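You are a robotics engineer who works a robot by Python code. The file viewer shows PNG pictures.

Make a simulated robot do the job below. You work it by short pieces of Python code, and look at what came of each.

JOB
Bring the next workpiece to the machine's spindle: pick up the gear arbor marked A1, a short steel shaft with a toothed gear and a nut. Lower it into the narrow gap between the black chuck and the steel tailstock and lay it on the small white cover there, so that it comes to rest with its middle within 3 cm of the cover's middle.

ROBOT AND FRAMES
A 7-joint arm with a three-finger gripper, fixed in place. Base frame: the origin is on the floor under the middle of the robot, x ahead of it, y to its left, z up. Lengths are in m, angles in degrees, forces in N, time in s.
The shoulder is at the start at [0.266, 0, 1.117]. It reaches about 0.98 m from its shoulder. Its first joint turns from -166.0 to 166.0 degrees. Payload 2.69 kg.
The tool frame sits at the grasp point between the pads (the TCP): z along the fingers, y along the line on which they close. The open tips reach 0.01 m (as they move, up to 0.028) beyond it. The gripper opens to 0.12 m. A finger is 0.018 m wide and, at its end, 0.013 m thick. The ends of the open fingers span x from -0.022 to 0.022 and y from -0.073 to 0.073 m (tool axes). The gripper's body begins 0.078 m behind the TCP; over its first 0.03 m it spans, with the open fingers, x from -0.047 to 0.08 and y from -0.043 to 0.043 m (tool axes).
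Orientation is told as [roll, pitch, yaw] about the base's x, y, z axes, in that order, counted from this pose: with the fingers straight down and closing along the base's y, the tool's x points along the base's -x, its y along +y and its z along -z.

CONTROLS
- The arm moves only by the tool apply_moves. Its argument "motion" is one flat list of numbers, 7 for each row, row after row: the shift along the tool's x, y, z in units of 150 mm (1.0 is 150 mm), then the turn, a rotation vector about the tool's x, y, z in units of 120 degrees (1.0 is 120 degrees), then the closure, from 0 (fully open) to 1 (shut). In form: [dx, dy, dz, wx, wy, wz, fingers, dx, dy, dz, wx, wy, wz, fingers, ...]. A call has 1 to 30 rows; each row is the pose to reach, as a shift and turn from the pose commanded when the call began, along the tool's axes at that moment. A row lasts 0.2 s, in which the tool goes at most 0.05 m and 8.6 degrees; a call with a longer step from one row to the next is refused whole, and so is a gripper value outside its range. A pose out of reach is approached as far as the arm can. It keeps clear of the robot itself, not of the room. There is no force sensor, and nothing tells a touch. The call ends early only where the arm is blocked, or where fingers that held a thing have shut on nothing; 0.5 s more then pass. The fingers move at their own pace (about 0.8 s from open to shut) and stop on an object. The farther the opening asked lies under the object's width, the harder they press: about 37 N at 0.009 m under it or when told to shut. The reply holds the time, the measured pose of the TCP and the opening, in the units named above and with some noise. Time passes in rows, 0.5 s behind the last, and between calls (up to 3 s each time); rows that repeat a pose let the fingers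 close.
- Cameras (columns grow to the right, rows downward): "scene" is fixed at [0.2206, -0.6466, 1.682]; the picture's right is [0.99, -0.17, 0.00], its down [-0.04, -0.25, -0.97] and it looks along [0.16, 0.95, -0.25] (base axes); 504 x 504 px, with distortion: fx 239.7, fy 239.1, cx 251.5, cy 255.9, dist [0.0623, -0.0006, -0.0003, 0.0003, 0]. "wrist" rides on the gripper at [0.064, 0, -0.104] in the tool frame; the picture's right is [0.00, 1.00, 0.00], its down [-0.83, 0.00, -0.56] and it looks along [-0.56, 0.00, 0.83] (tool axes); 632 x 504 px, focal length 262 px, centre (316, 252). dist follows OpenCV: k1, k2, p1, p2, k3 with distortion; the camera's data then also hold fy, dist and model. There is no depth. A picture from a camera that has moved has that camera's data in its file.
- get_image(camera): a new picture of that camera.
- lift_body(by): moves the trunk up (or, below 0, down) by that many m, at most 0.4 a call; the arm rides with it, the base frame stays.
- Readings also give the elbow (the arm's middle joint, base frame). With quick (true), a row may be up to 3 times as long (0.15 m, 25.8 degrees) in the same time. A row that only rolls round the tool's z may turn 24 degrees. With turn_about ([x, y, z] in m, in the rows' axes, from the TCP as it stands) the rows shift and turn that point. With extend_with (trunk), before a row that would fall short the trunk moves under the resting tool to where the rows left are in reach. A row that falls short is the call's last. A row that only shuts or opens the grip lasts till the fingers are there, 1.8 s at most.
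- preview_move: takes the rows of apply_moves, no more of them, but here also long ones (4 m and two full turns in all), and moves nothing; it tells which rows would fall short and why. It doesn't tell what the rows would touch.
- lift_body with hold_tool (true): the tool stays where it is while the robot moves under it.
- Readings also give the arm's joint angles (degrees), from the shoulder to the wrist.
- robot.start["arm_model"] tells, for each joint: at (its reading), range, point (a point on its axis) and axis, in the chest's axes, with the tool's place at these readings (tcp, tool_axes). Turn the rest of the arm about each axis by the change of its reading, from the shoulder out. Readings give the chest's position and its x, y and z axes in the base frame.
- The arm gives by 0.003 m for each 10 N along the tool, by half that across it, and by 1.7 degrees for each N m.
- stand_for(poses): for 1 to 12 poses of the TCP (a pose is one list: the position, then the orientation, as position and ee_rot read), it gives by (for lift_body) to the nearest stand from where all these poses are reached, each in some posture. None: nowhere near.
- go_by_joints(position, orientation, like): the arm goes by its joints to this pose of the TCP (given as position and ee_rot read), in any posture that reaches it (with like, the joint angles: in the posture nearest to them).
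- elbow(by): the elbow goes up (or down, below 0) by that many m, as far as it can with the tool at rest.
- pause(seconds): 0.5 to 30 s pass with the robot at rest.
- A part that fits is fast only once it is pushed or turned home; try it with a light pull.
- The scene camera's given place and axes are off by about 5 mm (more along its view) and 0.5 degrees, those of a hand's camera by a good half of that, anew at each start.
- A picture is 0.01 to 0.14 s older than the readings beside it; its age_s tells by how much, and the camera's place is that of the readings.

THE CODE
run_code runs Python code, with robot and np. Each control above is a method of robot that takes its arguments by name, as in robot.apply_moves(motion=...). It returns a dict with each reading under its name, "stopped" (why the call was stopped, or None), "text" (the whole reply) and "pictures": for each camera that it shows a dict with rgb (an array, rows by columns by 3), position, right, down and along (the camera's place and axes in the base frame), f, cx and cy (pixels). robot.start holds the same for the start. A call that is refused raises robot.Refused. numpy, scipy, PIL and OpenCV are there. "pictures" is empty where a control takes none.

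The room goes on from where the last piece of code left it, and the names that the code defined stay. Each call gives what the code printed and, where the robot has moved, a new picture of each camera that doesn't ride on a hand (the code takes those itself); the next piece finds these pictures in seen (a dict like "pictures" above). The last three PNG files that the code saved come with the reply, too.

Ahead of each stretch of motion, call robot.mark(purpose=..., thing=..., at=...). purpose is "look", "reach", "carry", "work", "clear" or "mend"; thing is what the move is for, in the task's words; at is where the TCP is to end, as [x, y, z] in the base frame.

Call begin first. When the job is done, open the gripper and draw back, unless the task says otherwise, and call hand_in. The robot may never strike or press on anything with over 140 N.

Request:
begin()

```text
The code runs in /workdir/runs/start0.
clock: 0.0
position: [0.3929, 0.3237, 1.4014]
ee_rot: [0.0, 0.1, 0.0]
opening: 0.12
joint angles: [-56.7, -2.6, 11.2, 77.4, 0.5, 105.2, 68.0]
elbow: [0.2689, 0.021, 1.5098]
trunk travel left (down, up): [-0.413, 0.173]
chest position: [0.2666, 0.0003, 1.1162]
chest axes: [[1.0, -0.0002, -0.0006], [0.0002, 1.0, -0.0006], [0.0006, 0.0006, 1.0]]
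at 0 s; pictures: scene
```

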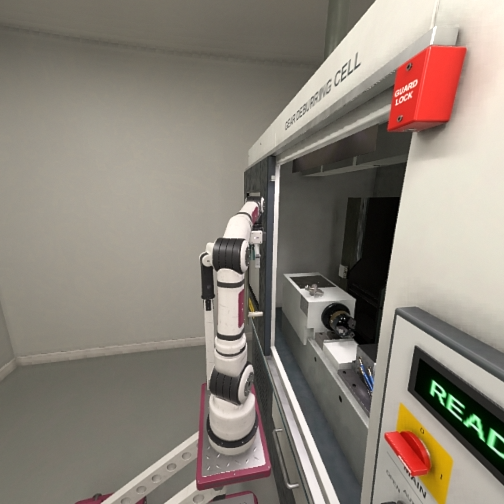

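```python
import numpy as np, cv2
from PIL import Image
print({k:v for k,v in robot.start.items() if k not in('pictures',)})
s=robot.get_image(camera='scene'); w=robot.get_image(camera='wrist')
S0=s['pictures']['scene']; W0=w['pictures']['wrist']
print({k:v for k,v in S0.items() if k!='rgb'});print({k:v for k,v in W0.items() if k!='rgb'})
Image.fromarray(S0['rgb']).resize((1260,1260),Image.LANCZOS).save('s.png')
Image.fromarray(S0['rgb']).crop((260,250,400,410)).resize((1120,1280),Image.BICUBIC).save('sc.png')
Image.fromarray(W0['rgb']).resize((1264,1008),Image.LANCZOS).save('w.png')
```

```text
{'stopped': None, 'text': 'clock: 0.0\nposition: [0.3929, 0.3237, 1.4014]\nee_rot: [0.0, 0.1, 0.0]\nopening: 0.12\njoint angles: [-56.7, -2.6, 11.2, 77.4, 0.5, 105.2, 68.0]\nelbow: [0.2689, 0.021, 1.5098]\ntrunk travel left (down, up): [-0.413, 0.173]\nchest position: [0.2666, 0.0003, 1.1162]\nchest axes: [[1.0, -0.0002, -0.0006], [0.0002, 1.0, -0.0006], [0.0006, 0.0006, 1.0]]', 'clock': 0.0, 'position': [0.3929, 0.3237, 1.4014], 'ee_rot': [0.0, 0.1, 0.0], 'opening': 0.12, 'joint angles': [-56.7, -2.6, 11.2, 77.4, 0.5, 105.2, 68.0], 'elbow': [0.2689, 0.021, 1.5098], 'trunk travel left (down, up)': [-0.413, 0.173], 'chest position': [0.2666, 0.0003, 1.1162], 'chest axes': [[1.0, -0.0002, -0.0006], [0.0002, 1.0, -0.0006], [0.0006, 0.0006, 1.0]], 'arm_model': {'at': [-56.69, -2.64, 11.2, 77.41, 0.53, 105.18, 68.03], 'range': [[-164.0, 164.0], [-84.0, 118.0], [-147.0, 147.0], [2.0, 147.0], [-164.0, 164.0], [-115.0, 115.0], [-172.0, 172.0]], 'point': [[-0.0006, -0.0006, -0.1564], [-0.0006, -0.0007, 0.0014], [-0.0037, -0.0053, 0.1189], [0.0037, 0.0196, 0.3949], [0.0397, 0.11, 0.4613], [0.1251, 0.3216, 0.5234], [0.1252, 0.3216, 0.4534]], 'axis': [[0.0006, 0.0006, -1.0], [-0.8357, 0.5492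, -0.0001], [-0.0259, -0.0391, 0.9989], [-0.9264, 0.3765, -0.0092], [0.3611, 0.8948, 0.2626], [-0.9273, 0.3743, -0.0003], [0.0006, 0.0006, -1.0]], 'slides': [False, False, False, False, False, False, False], 'tcp': [0.1253, 0.3217, 0.288], 'tool_axes': [[-1.0, 0.0001, -0.0006], [0.0001, 1.0, 0.0006], [0.0006, 0.0006, -1.0]]}}
{'position': array([ 0.2206, -0.6466,  1.682 ]), 'right': array([ 0.9861, -0.1663,  0.    ]), 'down': array([-0.0417, -0.2471, -0.9681]), 'along': array([ 0.161 ,  0.9546, -0.2505]), 'f': 239.7, 'cx': 251.5, 'cy': 255.9, 'fy': 239.1, 'dist': array([ 0.0623, -0.0006, -0.0003,  0.0003,  0.    ]), 'model': 'radial', 'age_s': 0.107}
{'position': array([0.3289, 0.3224, 1.5055]), 'right': array([-3.5e-03,  1.0e+00,  3.0e-04]), 'down': array([0.8318, 0.0028, 0.5551]), 'along': array([ 0.5551,  0.0022, -0.8318]), 'f': 261.9, 'cx': 316.0, 'cy': 252.0, 'age_s': 0.032}
at 0 s; pictures: s.png, sc.png, w.png
```

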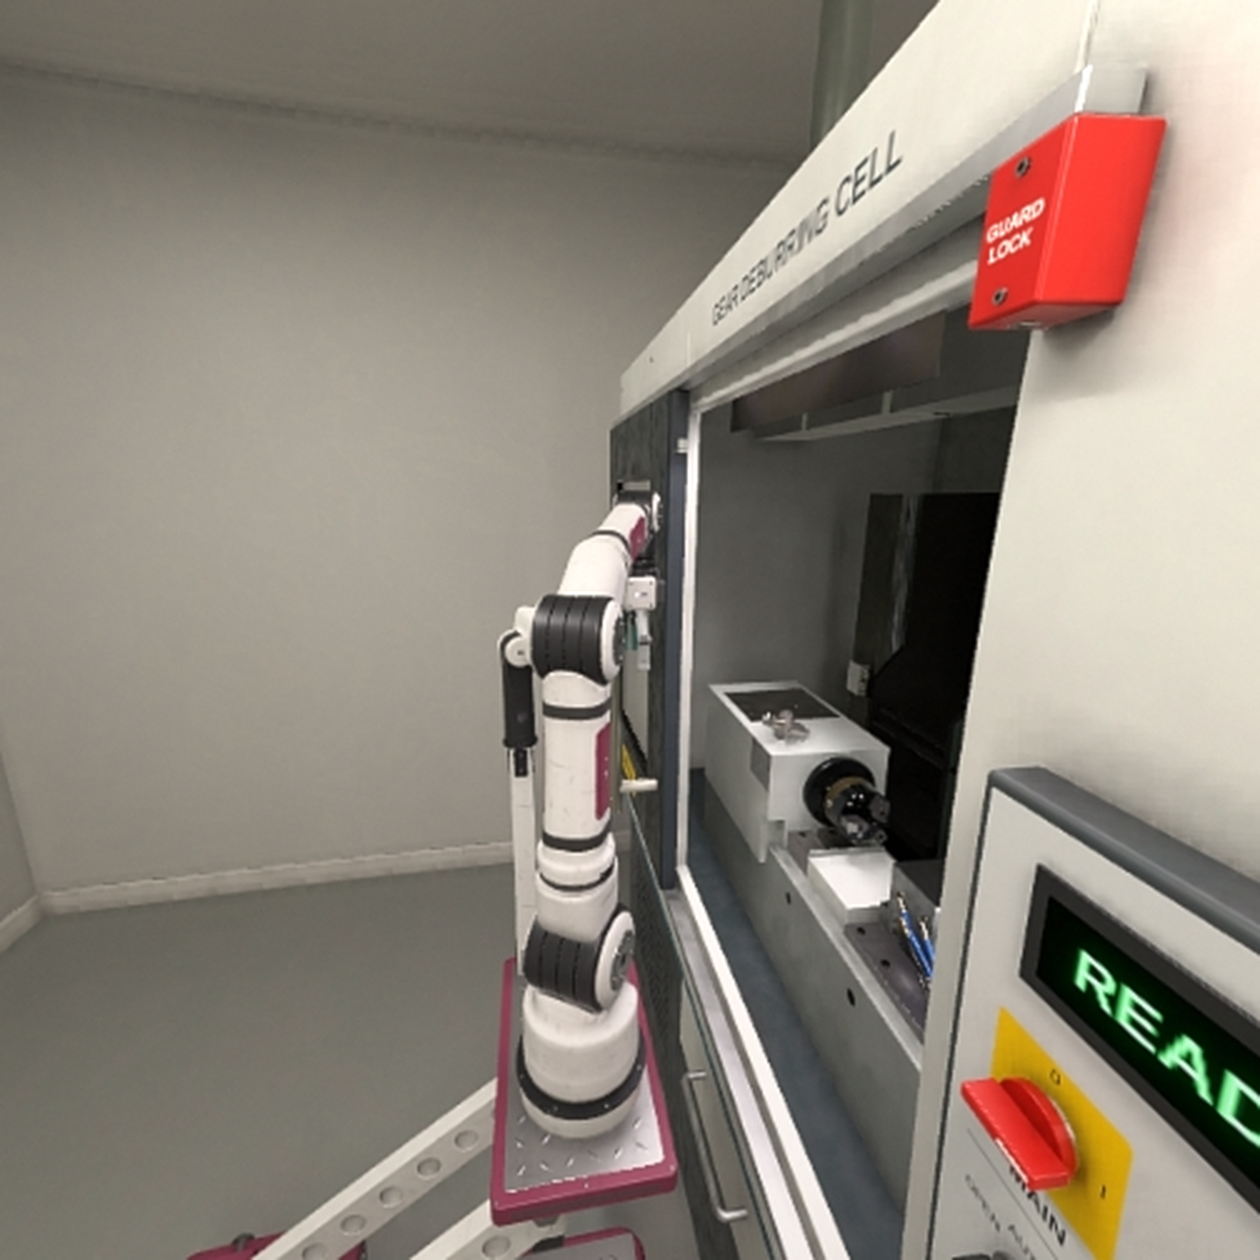

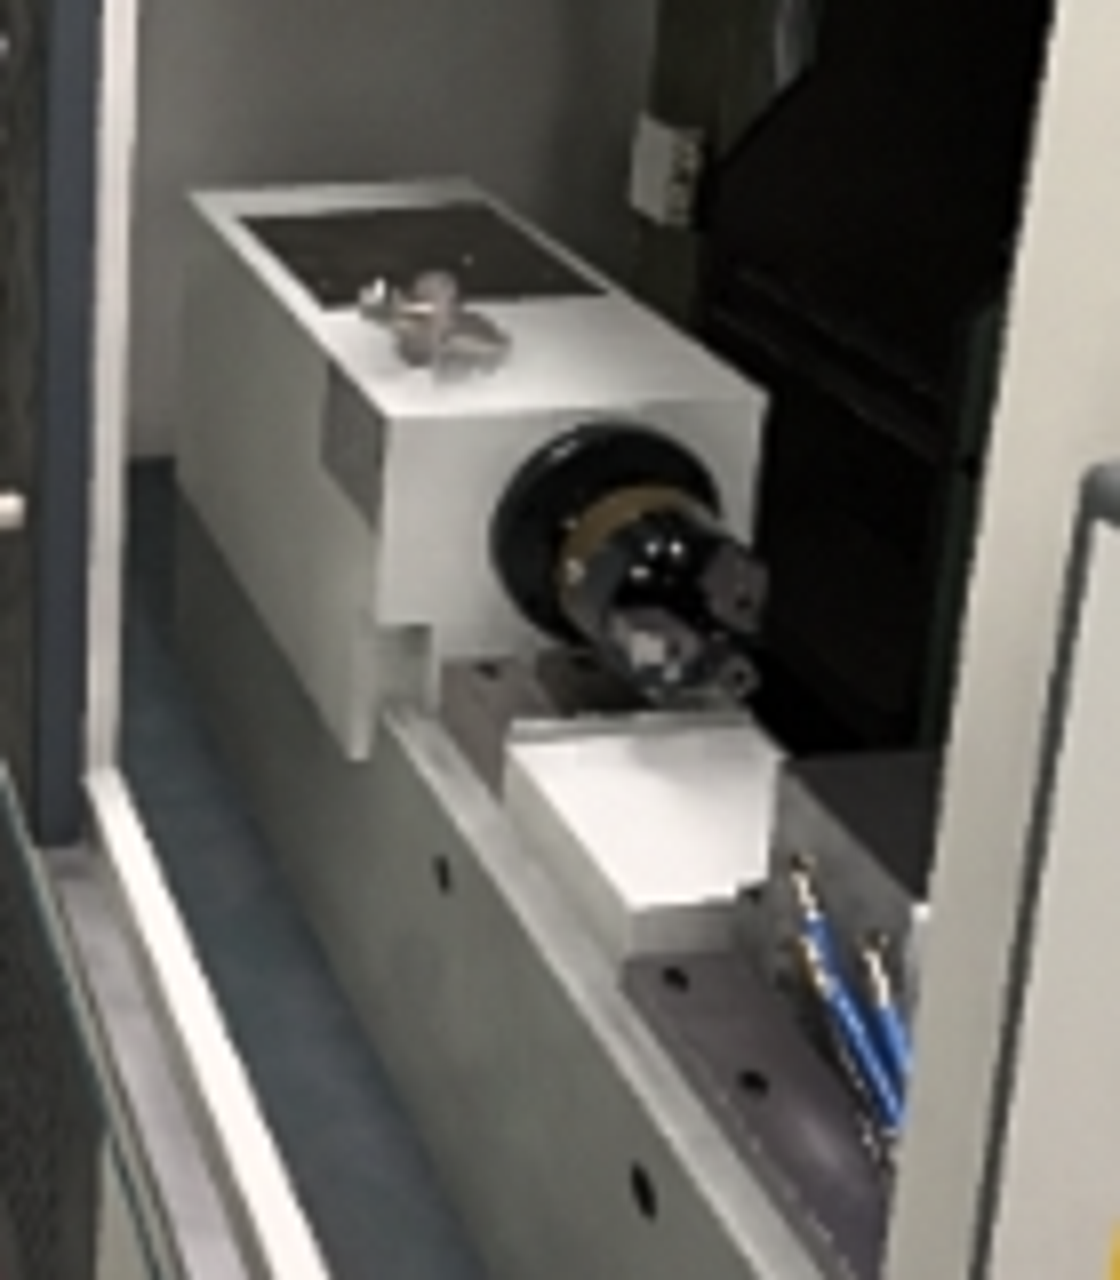

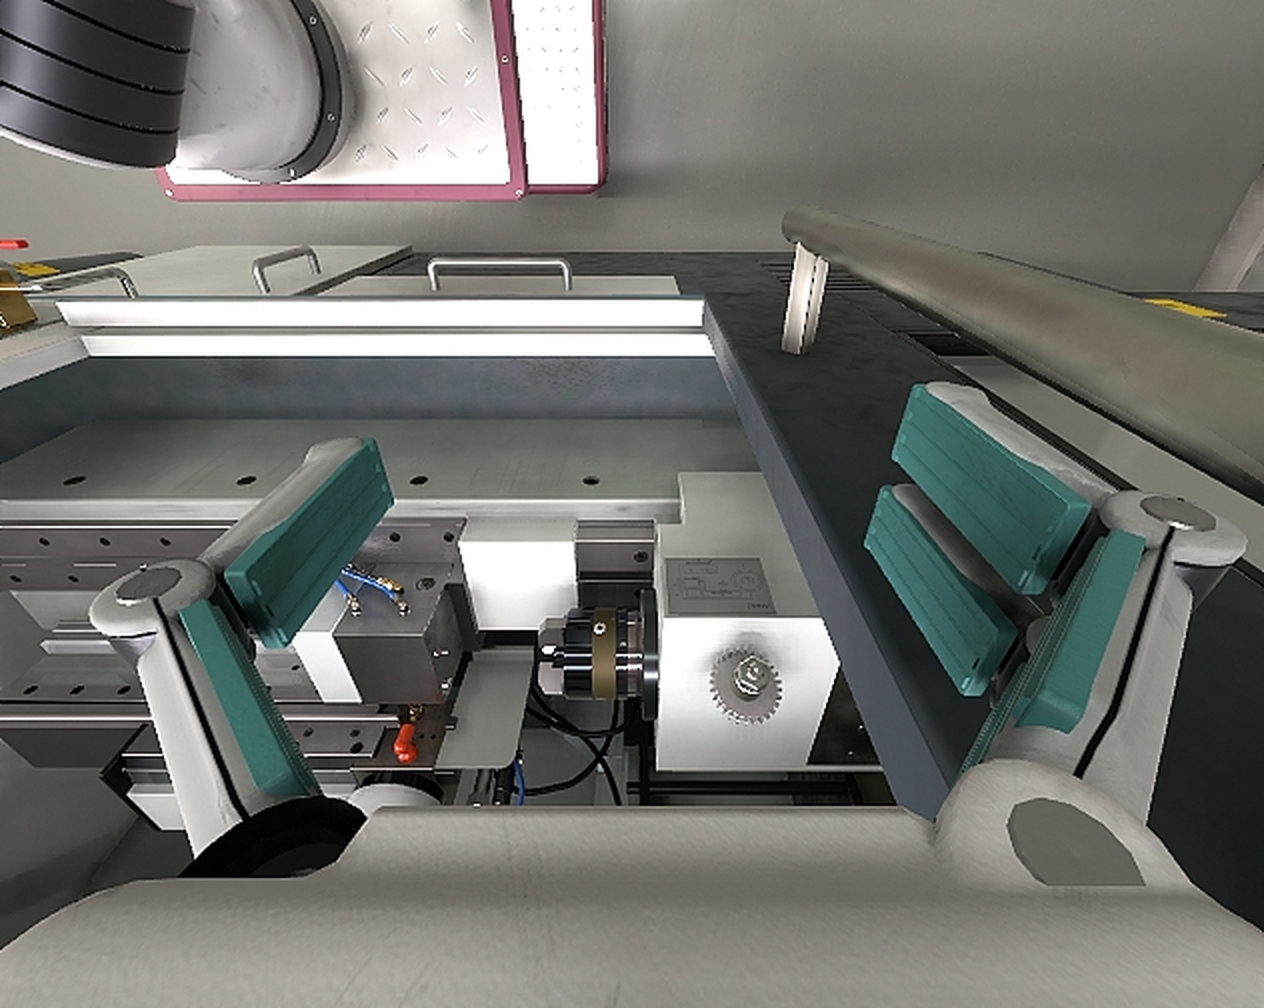

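```python
def avg(cam,n=6):
    ps=[robot.get_image(camera=cam)['pictures'][cam] for _ in range(n)]
    p=dict(ps[-1]); p['rgb']=np.mean([q['rgb'].astype(float) for q in ps],0).round().astype(np.uint8)
    for k in('position','right','down','along'): p[k]=np.mean([q[k] for q in ps],0)
    return p
from PIL import ImageDraw
def crop(p,box,sc,name,grid=10,pts=None,gamma=1.0):
    a=p['rgb']
    if gamma!=1: a=(255*(a/255.)**gamma).astype(np.uint8)
    im=Image.fromarray(a).crop(box).resize(((box[2]-box[0])*sc,(box[3]-box[1])*sc),Image.BICUBIC)
    d=ImageDraw.Draw(im)
    for x in range((box[0]//grid+1)*grid,box[2],grid):
        X=(x-box[0]+.5)*sc; d.line([(X,0),(X,8)],fill=(255,255,0)); d.text((X+2,8),str(x),fill=(255,0,0))
    for y in range((box[1]//grid+1)*grid,box[3],grid):
        Y=(y-box[1]+.5)*sc; d.line([(0,Y),(8,Y)],fill=(255,255,0)); d.text((10,Y-5),str(y),fill=(255,0,0))
    if pts is not None:
        for u,v in pts:
            X=(u-box[0]+.5)*sc;Y=(v-box[1]+.5)*sc
            d.ellipse([X-2,Y-2,X+2,Y+2],fill=(255,0,0))
    im.save(name)
S0=avg('scene');W0=avg('wrist')
crop(W0,(320,290,430,400),10,'a.png')
crop(W0,(140,240,340,400),6,'b.png')
crop(S0,(295,270,335,310),24,'c.png',grid=5)
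print(robot.get_image(camera='wrist')['text'])
```

```text
taken
at 0 s; pictures: a.png, b.png, c.png
```

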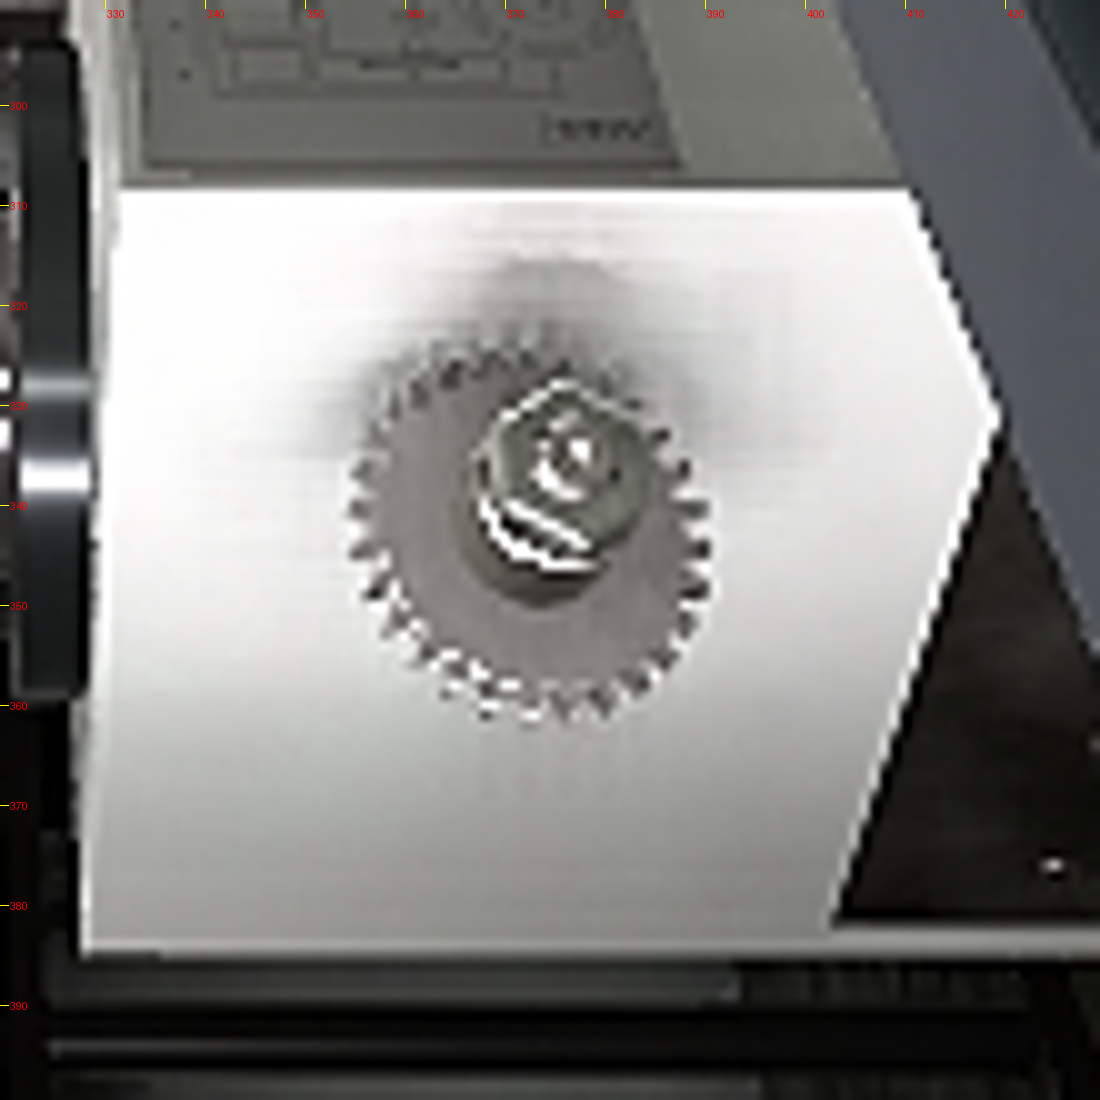

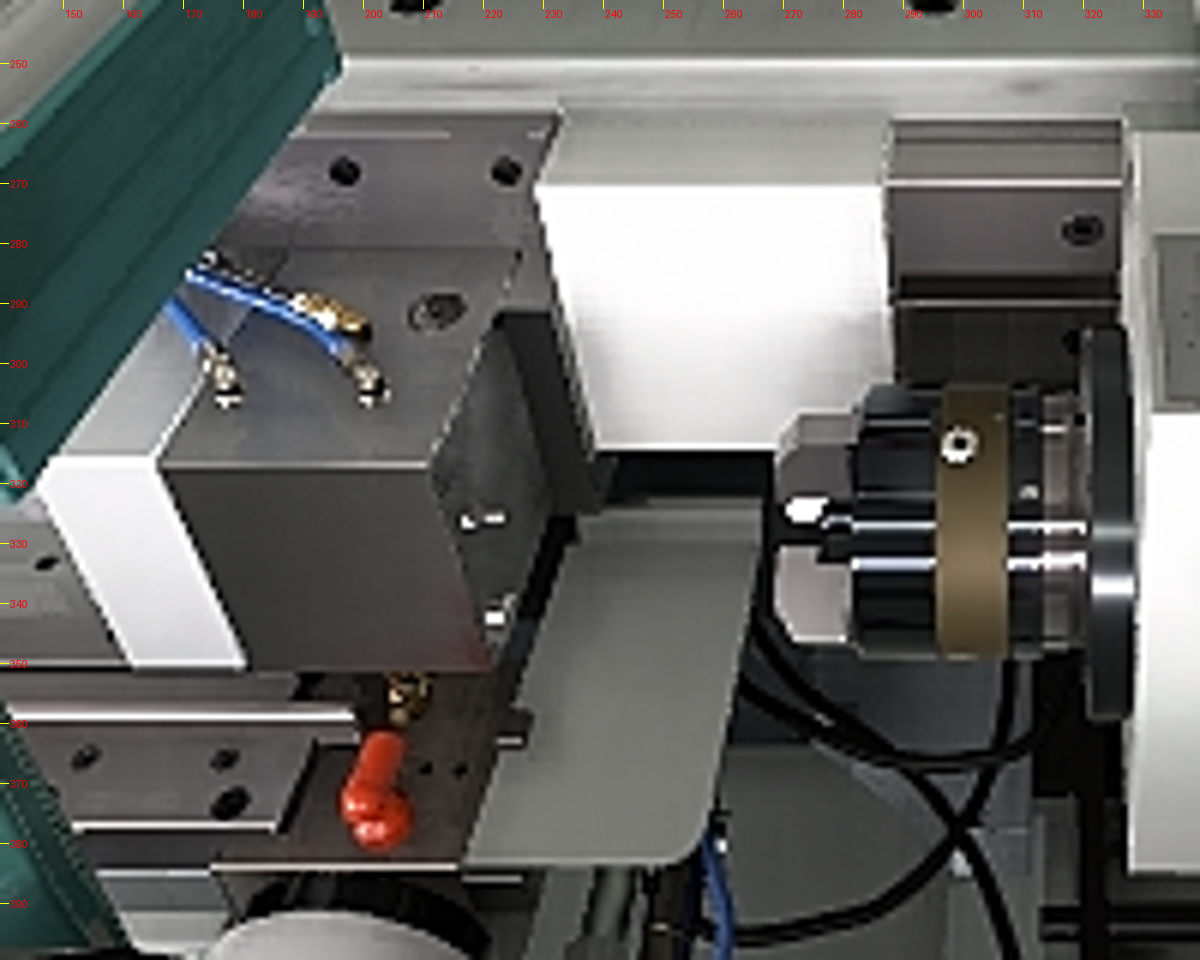

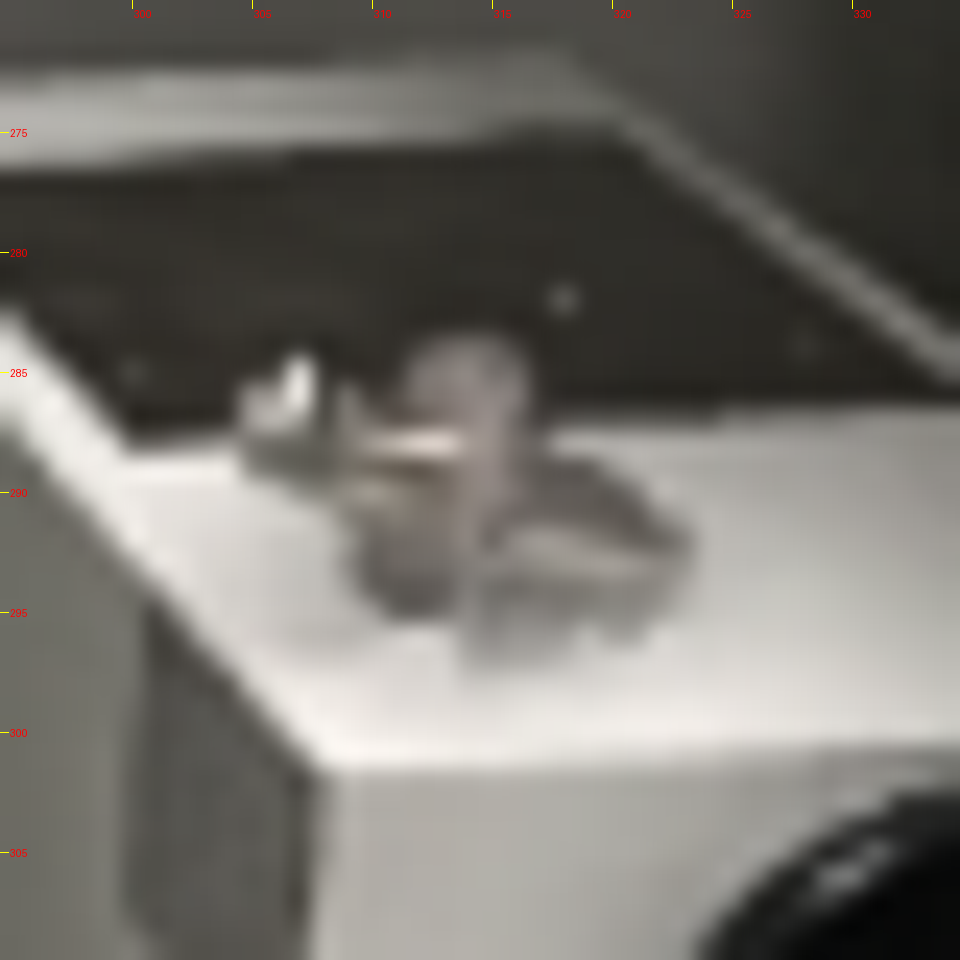

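```python
crop(S0,(300,290,390,390),12,'a.png',grid=5,gamma=0.7)
crop(S0,(235,140,325,400),5,'b.png',gamma=0.7)
crop(S0,(260,100,430,300),6,'c.png',gamma=0.5)
```

```text
at 0 s; pictures: a.png, b.png, c.png
```

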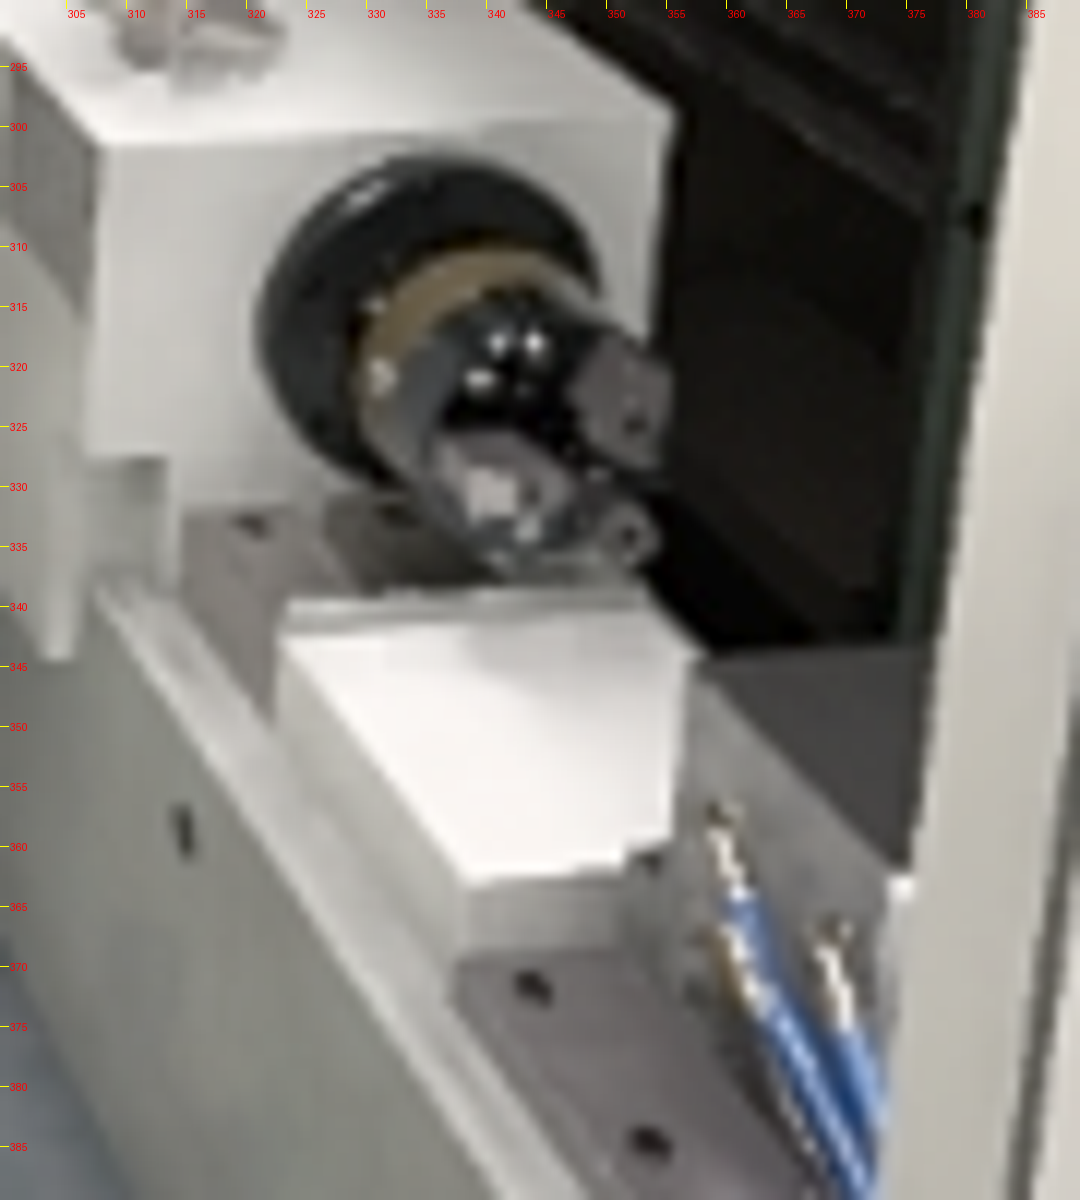

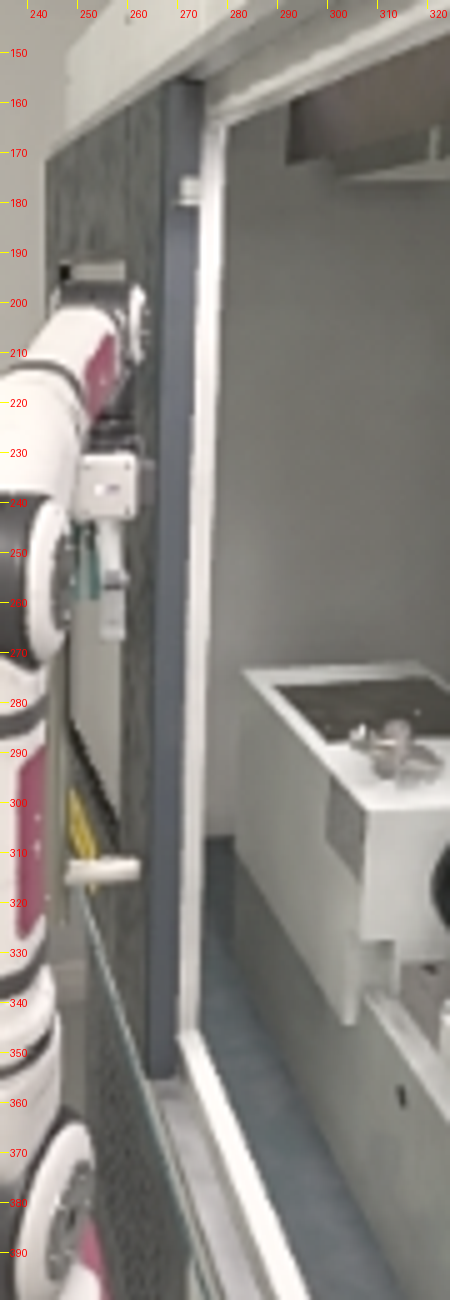

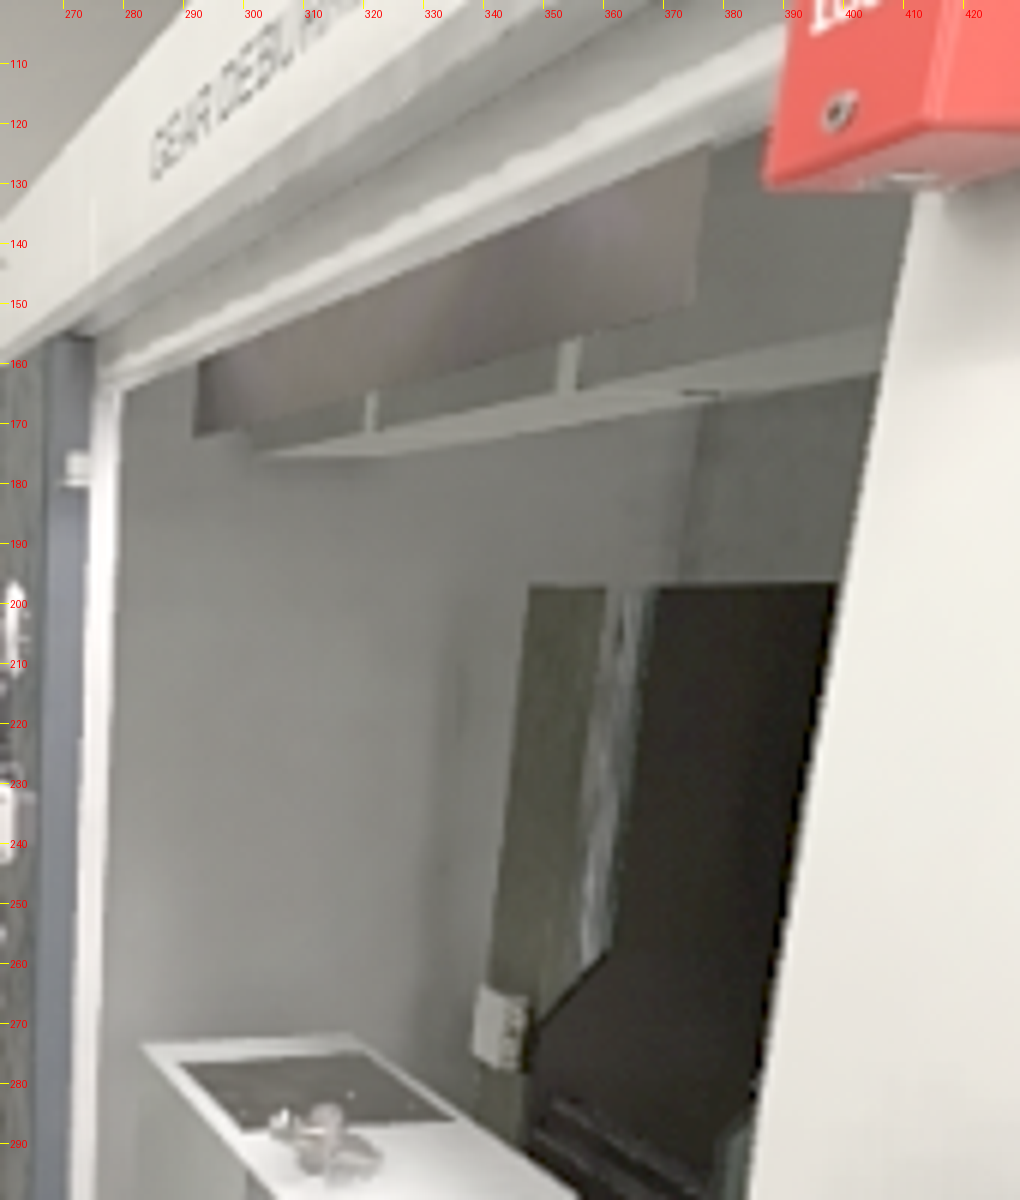

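```python
np.set_printoptions(precision=4,suppress=True,linewidth=150)
def ray(p,uv):
    if 'dist' in p:
        K=np.array([[p['f'],0,p['cx']],[0,p['fy'],p['cy']],[0,0,1]])
        x,y=cv2.undistortPoints(np.array([[uv]],float),K,np.array(p['dist']))[0,0]
    else: x,y=(uv[0]-p['cx'])/p['f'],(uv[1]-p['cy'])/p['f']
    d=np.array(p['along'])+x*np.array(p['right'])+y*np.array(p['down'])
    return np.array(p['position']),d/np.linalg.norm(d)
def proj(p,P):
    P=np.atleast_2d(P)-p['position']
    c=np.c_[P@p['right'],P@p['down'],P@p['along']]
    K=np.array([[p['f'],0,p['cx']],[0,p.get('fy',p['f']),p['cy']],[0,0,1]])
    return cv2.projectPoints(c,np.zeros(3),np.zeros(3),K,np.array(p.get('dist',np.zeros(5))))[0][:,0]
def tri(*obs):
    A=np.zeros((3,3));b=np.zeros(3)
    for p,uv in obs:
        o,d=ray(p,uv);M=np.eye(3)-np.outer(d,d);A+=M;b+=M@o
    P=np.linalg.solve(A,b)
    return P,[round(float(np.linalg.norm(proj(p,P)[0]-uv)),1) for p,uv in obs]
def onpl(p,uv,val,ax=2):
    o,d=ray(p,uv);return o+d*(val-o[ax])/d[ax]
for n,a,b in [('head front corner',(307.8,301.5),(331.3,308.2)),('head back corner',(355.7,299),(327.5,384.5)),
 ('mat back corner',(335.8,286.3),(402.5,382)),
 ('cover front -y',(338.5,363),(228.5,270)),('cover front +y',(322.6,342.5),(286.5,270)),('cover front +y b',(323.3,339.5),(286.5,270)),
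 ('tail top front +y',(357,344.5),(211,316.7)),('tail top front -y',(373.7,362.3),(165.7,316.7)),
 ('hole',(343.8,371.7),(223.8,268)),('hole2',(353.5,384.6),(197,268)),('hole3',(320.5,333),(320,277.7)),
 ('nut tip',(304.5,286.8),(376.5,335.3)),('gear face',(312,289.3),(372.5,342.5)),
 ('handle foot',(261.5,313),(396.5,173)),('door bottom',(264,355),(352.5,163)),('jaw',(353,324),(269,341))]:
    print(n,*tri((S0,a),(W0,b)))
crop(W0,(300,90,632,430),3,'a.png',grid=20,gamma=0.7)
crop(W0,(0,90,330,430),3,'b.png',grid=20,gamma=0.7)
```

```text
head front corner [0.6602 0.3501 1.1839] [0.0, 0.1]
head back corner [0.9054 0.3505 1.1799] [0.0, 0.0]
mat back corner [0.8922 0.5169 1.1813] [0.1, 0.1]
cover front -y [0.7019 0.1207 1.0229] [0.0, 0.0]
cover front +y [0.7004 0.2555 1.0238] [0.1, 0.1]
cover front +y b [0.699  0.2566 1.0347] [1.2, 2.3]
tail top front +y [0.7573 0.0988 1.1155] [0.1, 0.2]
tail top front -y [0.7568 0.0016 1.1147] [0.2, 0.3]
hole [0.7145 0.1003 0.9986] [0.0, 0.0]
hole2 [0.7144 0.0355 0.9988] [0.1, 0.1]
hole3 [0.727  0.3335 1.0201] [0.1, 0.2]
nut tip [0.6698 0.42   1.2314] [0.2, 0.7]
gear face [0.7108 0.4218 1.2143] [0.2, 0.4]
handle foot [0.4568 0.4515 1.0876] [0.2, 0.7]
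door bottom [0.4798 0.409  0.8764] [3.2, 7.4]
jaw [0.8163 0.2195 1.1293] [0.4, 0.8]
at 0 s; pictures: a.png, b.png
```

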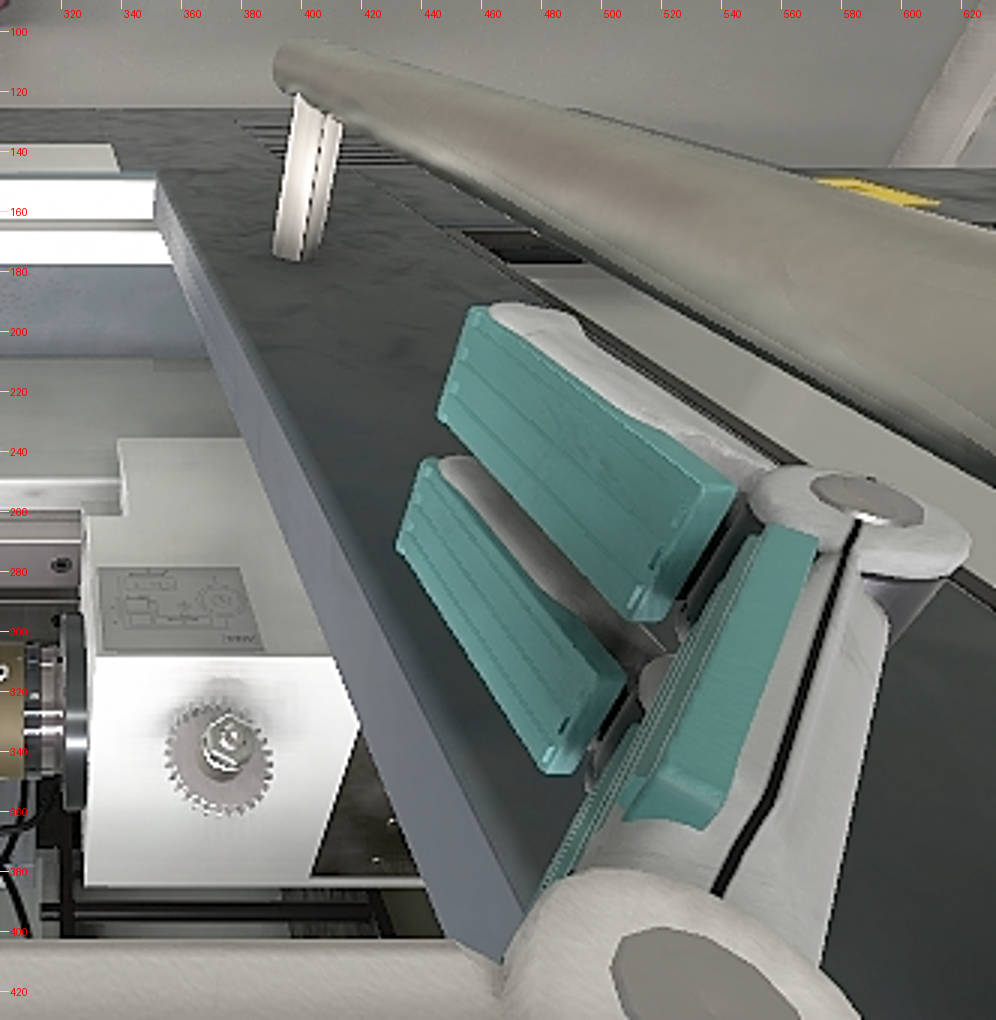

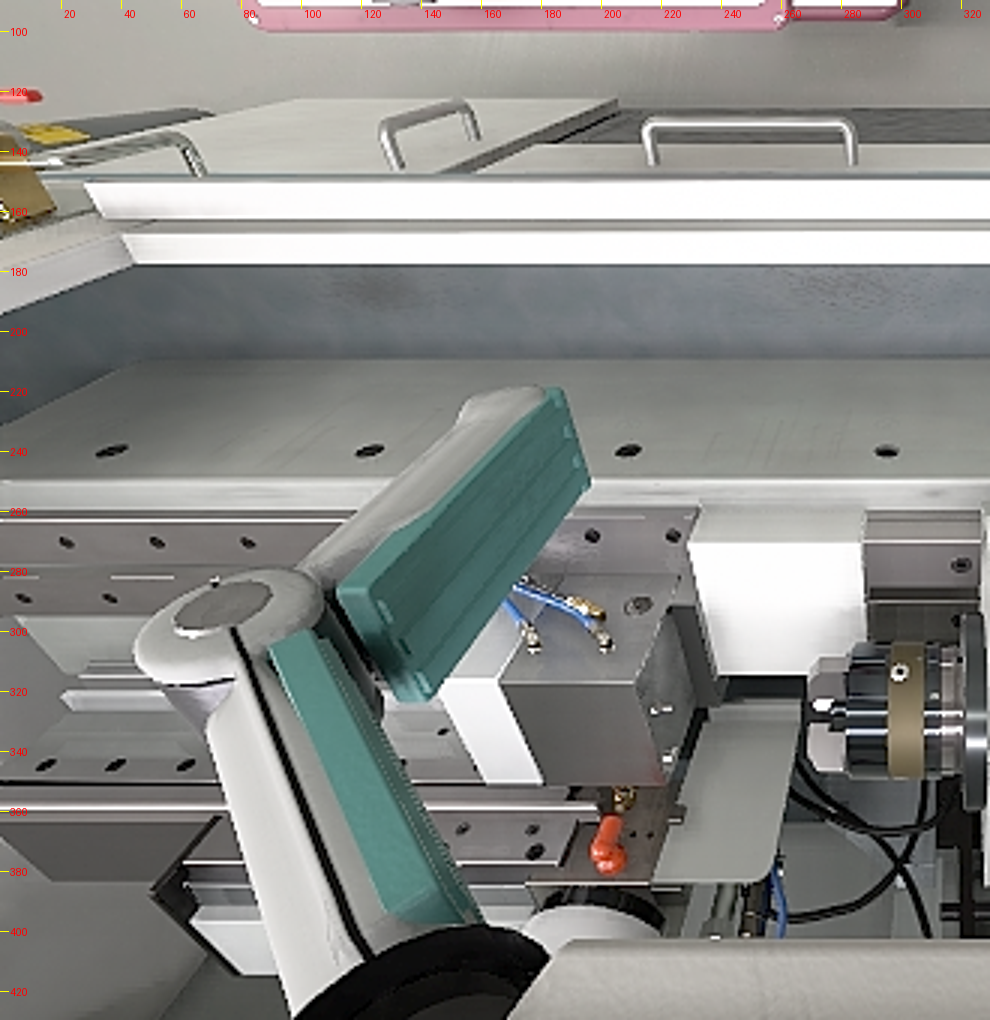

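```python
def vert(*obs):
    A=np.zeros((2,2));b=np.zeros(2)
    for p,uv in obs:
        o,d=ray(p,uv);d=d[:2]/np.linalg.norm(d[:2]);M=np.eye(2)-np.outer(d,d);A+=M;b+=M@o[:2]
    return np.linalg.solve(A,b)
print('door front edge',vert((S0,(265.5,260)),(W0,(473,394))))
print('door back edge',vert((S0,(272,260)),(W0,(447,401))))
print('handle',vert((S0,(247,300)),(W0,(560,180))))
for uv in [(272,260),(276.5,260),(279,164),(274,346),(270,346)]: print('frame',uv,onpl(S0,uv,0.40,1),onpl(S0,uv,0.42,1))
print('cover',[onpl(W0,uv,1.023) for uv in [(228.5,270),(286.5,270),(238.3,314.3),(268,314.3),(288,303)]])
print('cover back from scene',onpl(S0,(354,340.5),1.023),onpl(S0,(358,344),1.023))
print('tail top',[onpl(W0,uv,1.115) for uv in [(211,316.7),(221,351.3)]])
print('tail face',[onpl(W0,uv,0.099,1) for uv in [(223,291.5),(232,326),(217,326.5),(222,342)]])
print('flange',tri((S0,(335,316.5)),(W0,(321,327))))
print('chuck',tri((S0,(347.5,329)),(W0,(269,327))))
print('chuck sides',[onpl(W0,uv,1.115) for uv in [(283,304),(283,349),(269,309),(269,346)]])
print('right frame',vert((S0,(383,300)),(W0,(44,178))),vert((S0,(383,300)),(W0,(0,194))))
print('lintel',onpl(S0,(330,145),0.52,0),onpl(S0,(375,124),0.52,0))
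print('sill',onpl(S0,(290,385),0.52,0),onpl(W0,(200,178),0.52,0))
print('plate',[onpl(W0,uv,z) for z in (1.0,1.1,1.2) for uv in [(236,330),(217,383),(255,383)]])
print('arbor',[onpl(S0,uv,0.424,1) for uv in [(304.5,286.8),(323.4,292),(322.5,295),(313.8,283.3),(312,295.5),(319,288.5),(309,287)]])
```

```text
door front edge [0.4638 0.4034]
door back edge [0.4951 0.404 ]
handle [0.3898 0.4983]
frame (272, 260) [0.494  0.4    1.3834] [0.4993 0.42   1.3777]
frame (276.5, 260) [0.5157 0.4    1.3824] [0.5213 0.42   1.3767]
frame (279, 164) [0.5142 0.4    1.8018] [0.5198 0.42   1.804 ]
frame (274, 346) [0.5136 0.4    0.9255] [0.5192 0.42   0.9111]
frame (270, 346) [0.4926 0.4    0.9279] [0.4978 0.42   0.9135]
cover [array([0.7018, 0.1208, 1.023 ]), array([0.7014, 0.2554, 1.023 ]), array([0.8487, 0.1198, 1.023 ]), array([0.8485, 0.198 , 1.023 ]), array([0.8072, 0.253 , 1.023 ])]
cover back from scene [0.8499 0.2505 1.023 ] [0.8522 0.2238 1.023 ]
tail top [array([0.7572, 0.0987, 1.115 ]), array([0.8767, 0.0965, 1.115 ])]
tail face [array([0.761 , 0.099 , 1.0313]), array([0.8852, 0.099 , 1.0309]), array([0.8013, 0.099 , 1.104 ]), array([0.8578, 0.099 , 1.1029])]
flange (array([0.7982, 0.3353, 1.1043]), [0.5, 1.1])
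chuck (array([0.793 , 0.2186, 1.1085]), [0.7, 1.3])
chuck sides [array([0.7189, 0.2557, 1.115 ]), array([0.8674, 0.2458, 1.115 ]), array([0.7335, 0.2254, 1.115 ]), array([0.8562, 0.2136, 1.115 ])]
right frame [ 0.5194 -0.288 ] [ 0.519  -0.2884]
lintel [ 0.52   -0.0355  1.7964] [ 0.52   -0.2012  1.8001]
sill [0.52   0.1647 0.905 ] [0.52   0.0601 0.918 ]
plate [array([0.9385, 0.0931, 1.    ]), array([ 1.2158, -0.0191,  1.    ]), array([1.2154, 0.1132, 1.    ]), array([0.8179, 0.1384, 1.1   ]), array([1.0404, 0.0485, 1.1   ]), array([1.0401, 0.1546, 1.1   ]), array([0.6973, 0.1838, 1.2   ]), array([0.8649, 0.116 , 1.2   ]), array([0.8647, 0.196 , 1.2   ])]
arbor [array([0.6709, 0.424 , 1.2288]), array([0.7737, 0.424 , 1.194 ]), array([0.77  , 0.424 , 1.1777]), array([0.719 , 0.424 , 1.2446]), array([0.7136, 0.424 , 1.1788]), array([0.7486, 0.424 , 1.2147]), array([0.6948, 0.424 , 1.2262])]
at 0 s; pictures: none, as the robot has not moved
```

```python
from scipy.spatial.transform import Rotation as Ro, Slerp
from scipy.interpolate import CubicSpline, PchipInterpolator
R0=np.diag([-1.,1,-1])
def Rof(rpy): return Ro.from_euler('xyz',rpy,degrees=True).as_matrix()@R0
cur={'p':np.array([0.3929,0.3230,1.4014]),'rpy':np.array([0,0,0.]),'g':0.0}
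def bez(P,n,ease=True):
    P=np.array(P,float);t=np.linspace(0,1,400)[:,None]
    from math import comb
    k=len(P)-1
    C=sum(comb(k,i)*(1-t)**(k-i)*t**i*P[i] for i in range(k+1))
    s=np.r_[0,np.cumsum(np.linalg.norm(np.diff(C,axis=0),axis=1))]
    u=np.arange(1,n+1)/n
    if ease: u=0.75*(3*u**2-2*u**3)+0.25*u
    return np.array([np.interp(u*s[-1],s,C[:,j]) for j in range(3)]).T,u
def rows(ps,rpys,gs):
    Rc=Rof(cur['rpy']);m=[]
    for p,r,g in zip(ps,rpys,gs):
        m+=list(Rc.T@(np.array(p)-cur['p'])/0.15)+list(Ro.from_matrix(Rc.T@Rof(r)).as_rotvec(degrees=True)/120)+[g]
    return [float(x) for x in m]
def plan(ctrl,n,rpy=None,g=None,gfrac=1.0):
    ps,u=bez([cur['p']]+list(ctrl),n)
    rpy=cur['rpy'] if rpy is None else np.array(rpy,float); g=cur['g'] if g is None else g
    return ps,[cur['rpy']+(rpy-cur['rpy'])*x for x in u],[cur['g']+(g-cur['g'])*min(1,x/gfrac) for x in u]
def go(pl):
    r=robot.apply_moves(motion=rows(*pl))
    cur.update(p=np.array(pl[0][-1],float),rpy=np.array(pl[1][-1],float),g=pl[2][-1])
    print(r['text'],r['stopped'],'\ncmd',cur);return r
pl=plan([(0.47,0.22,1.40),(0.60,0.25,1.40),(0.715,0.41,1.335)],14,g=0.33,gfrac=0.25)
print(pl[0],np.linalg.norm(np.diff(pl[0],axis=0),axis=1).max())
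print(robot.preview_move(motion=rows(*pl))['text'])
print(robot.stand_for(poses=[[0.755,0.424,1.21,0,0,0],[0.755,0.424,1.29,0,0,0],[0.715,0.41,1.335,0,0,0],[0.8,0.17,1.05,0,0,0]]))
print(robot.stand_for(poses=[[0.75,0.424,1.21,0,18,0],[0.75,0.424,1.29,0,18,0],[0.715,0.41,1.335,0,0,0],[0.8,0.17,1.05,0,18,0]]))
```

```text
[[0.4002 0.3139 1.4013]
 [0.4137 0.2996 1.401 ]
 [0.4343 0.2834 1.4005]
 [0.4626 0.2696 1.3994]
 [0.4973 0.2631 1.397 ]
 [0.535  0.2667 1.3927]
 [0.5719 0.2795 1.3865]
 [0.6056 0.2987 1.3787]
 [0.6352 0.3212 1.37  ]
 [0.6603 0.3446 1.3609]
 [0.681  0.3669 1.3522]
 [0.697  0.3862 1.3446]
 [0.7085 0.4011 1.3386]
 [0.715  0.41   1.335 ]] 0.039521612381158026
would fall short: row 13, 14 (row 13: joint 6 at its end (1 is at the shoulder); short by 0.02 m and 0.0 degrees; no clear posture reaches the last pose from here; it does with the tool turned by [30.0, 0.0, 0.0] degrees about the base axes; with extend_with the robot looks for a place from which the rows are in reach)
{'stopped': None, 'text': 'by: None', 'by': None, 'pictures': {}}
{'stopped': None, 'text': 'by: None', 'by': None, 'pictures': {}}
at 0 s; pictures: scene
```

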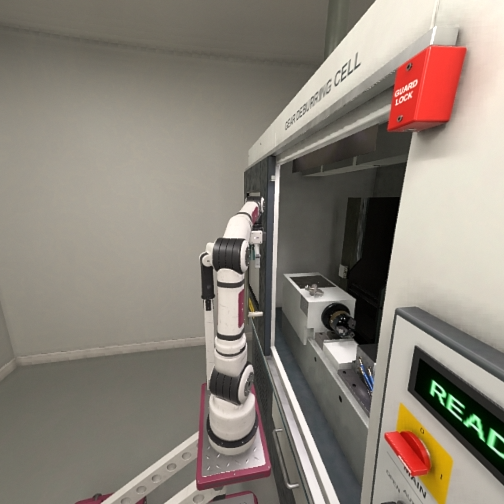

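```python
for P in [[0.755,0.424,1.21,0,0,0],[0.755,0.424,1.25,0,0,0],[0.755,0.424,1.29,0,0,0],[0.715,0.41,1.335,0,0,0],[0.715,0.42,1.29,0,0,0],[0.69,0.42,1.29,0,0,0],[0.8,0.17,1.05,0,0,0],[0.8,0.17,1.27,0,0,0],[0.755,0.424,1.29,0,-15,0],[0.755,0.424,1.29,10,-10,0],[0.69,0.424,1.22,0,18,0],[0.69,0.424,1.26,0,18,0],[0.75,0.424,1.21,0,18,0]]:
    print(P,robot.stand_for(poses=[P])['text'])
AM=robot.start['arm_model']
CH=np.array(robot.start['chest position'])
def fk(q,ch=None):
    ch=CH if ch is None else ch
    R=np.eye(3);t=np.zeros(3);pts=[]
    for i in range(7):
        p=np.array(AM['point'][i]);a=np.array(AM['axis'][i]);a=a/np.linalg.norm(a)
        pts.append(R@p+t+ch)
        Ri=Ro.from_rotvec(a*np.radians(q[i]-AM['at'][i])).as_matrix()
        t=t+R@(p-Ri@p);R=R@Ri
    return R@np.array(AM['tcp'])+t+ch,R@np.array(AM['tool_axes']).T,np.array(pts)
for j4 in (2,10,20,30):
    q=list(AM['at']);q[3]=j4;pts=fk(q)[2];print(j4,np.linalg.norm(pts[5]-pts[1]))
```

```text
[0.755, 0.424, 1.21, 0, 0, 0] by: None
[0.755, 0.424, 1.25, 0, 0, 0] by: None
[0.755, 0.424, 1.29, 0, 0, 0] by: None
[0.715, 0.41, 1.335, 0, 0, 0] by: None
[0.715, 0.42, 1.29, 0, 0, 0] by: None
[0.69, 0.42, 1.29, 0, 0, 0] by: None
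[0.8, 0.17, 1.05, 0, 0, 0] by: 0.0
[0.8, 0.17, 1.27, 0, 0, 0] by: 0.0
[0.755, 0.424, 1.29, 0, -15, 0] by: None
[0.755, 0.424, 1.29, 10, -10, 0] by: None
[0.69, 0.424, 1.22, 0, 18, 0] by: None
[0.69, 0.424, 1.26, 0, 18, 0] by: None
[0.75, 0.424, 1.21, 0, 18, 0] by: None
2 0.741201774482159
10 0.7438766003188118
20 0.7421418513738083
30 0.7347790477493874
at 0 s; pictures: scene
```

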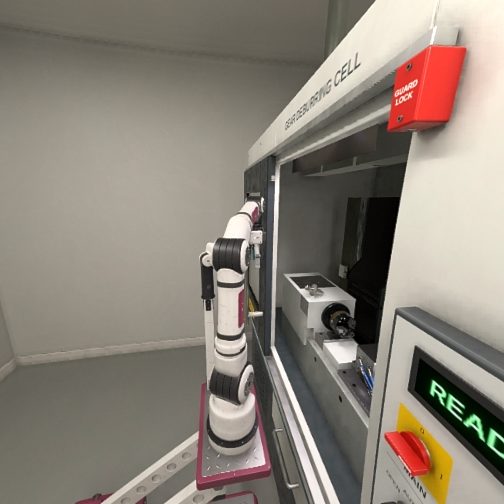

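```python
from scipy.optimize import least_squares
lo,hi=np.array(AM['range']).T
def ik(p,rpy,ch=None,q0=None):
    q0=np.array([-40,40,5,45,0,95,45.]) if q0 is None else np.array(q0,float)
    def f(q):
        P,R,_=fk(q,ch);return np.r_[(P-p)*1000,Ro.from_matrix(R@Rof(rpy).T).as_rotvec(degrees=True)*5,0.01*(q[2]-q0[2])]
    s=least_squares(f,q0,bounds=(lo,hi));return s.x.round(1),round(float(np.linalg.norm(s.fun[:6])),1)
for P in [[0.755,0.424,1.21,0,0,0],[0.755,0.424,1.25,0,0,0],[0.755,0.424,1.29,0,0,0],[0.715,0.42,1.29,0,0,0],[0.69,0.42,1.29,0,0,0],[0.69,0.42,1.22,0,0,0],[0.755,0.424,1.29,0,-15,0],[0.69,0.424,1.22,0,18,0],[0.75,0.424,1.21,0,18,0]]:
    print(P,ik(P[:3],P[3:]),ik(P[:3],P[3:],CH+[0,0,0.12]))
    print('   ',robot.preview_move(motion=rows([(0.55,0.27,1.39),P[:3]],[(0,0,0),P[3:]],[0.3,0.3]))['text'])
```

```text
[0.755, 0.424, 1.21, 0, 0, 0] (array([-39.3,  45.7,   5. ,  37.4,  -3.6,  97.1,  42.3]), 0.0) (array([-38.5,  44.3,   5. ,  59.9,  -3.6,  76.1,  43. ]), 0.0)
    every row is in reach
[0.755, 0.424, 1.25, 0, 0, 0] (array([-40.4,  54.9,   5.3,  11.9,  -4.7, 113.2,  41.6]), 0.6) (array([-38.6,  43.6,   5. ,  54.5,  -3.5,  82. ,  42.8]), 0.0)
    every row is in reach
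[0.755, 0.424, 1.29, 0, 0, 0] (array([-39.6,  52. ,  12.2,  11.9, -10.8, 114.3,  42.3]), 17.4) (array([-38.9,  43.9,   5. ,  47.5,  -3.5,  88.8,  42.6]), 0.0)
    would fall short: row 2 (row 2: joint 6 at its end (1 is at the shoulder); short by 0.035 m and 0.0 degrees; no clear posture reaches the last pose from here; it does with the tool turned by [30.0, 0.0, 0.0] degrees about the base axes; with extend_with the robot looks for a place from which the rows are in reach)
[0.715, 0.42, 1.29, 0, 0, 0] (array([-41.8,  44.1,   5. ,  26.5,  -3.7, 109.6,  44.2]), 0.0) (array([-40.5,  36.8,   5. ,  60.2,  -3. ,  83.1,  44.9]), 0.0)
    every row is in reach
[0.69, 0.42, 1.29, 0, 0, 0] (array([-42.8,  37.4,   5. ,  39.2,  -3.1, 103.6,  46.1]), 0.0) (array([-41.9,  33.5,   5. ,  66. ,  -2.8,  80.7,  46.5]), 0.0)
    every row is in reach
[0.69, 0.42, 1.22, 0, 0, 0] (array([-42.2,  33.6,   5. ,  57.5,  -2.8,  89. ,  46.4]), 0.0) (array([-41.7,  35.2,   5. ,  74.7,  -3.1,  70.3,  46.8]), 0.0)
    every row is in reach
[0.755, 0.424, 1.29, 0, -15, 0] (array([-42.9,  38.2,   5. ,  39. , -13.9,  92.3,  44.7]), 0.0) (array([-41.9,  34.6,   5. ,  65.5, -14.4,  70.1,  49.6]), 0.0)
    every row is in reach
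[0.69, 0.424, 1.22, 0, 18, 0] (array([-39. ,  47.6,   5. ,  34. ,   9.1, 111.7,  45.2]), 0.0) (array([-38.1,  45.5,   5. ,  57.9,   8.4,  90.3,  41.1]), 0.0)
    every row is in reach
[0.75, 0.424, 1.21, 0, 18, 0] (array([-34.5,  56.2,  15.2,  20.1,  -0.1, 115. ,  44.5]), 22.0) (array([-35.8,  57.3,   5. ,  36.4,   7.1, 100.4,  39.5]), 0.0)
    would fall short: row 2 (row 2: joint 6 at its end (1 is at the shoulder); short by 0.045 m and 3.0 degrees; no clear posture reaches the last pose from here; it does with the tool turned by [29.0, 0.0, -9.0] degrees about the base axes; with extend_with the robot looks for a place from which the rows are in reach)
at 0 s; pictures: scene
```

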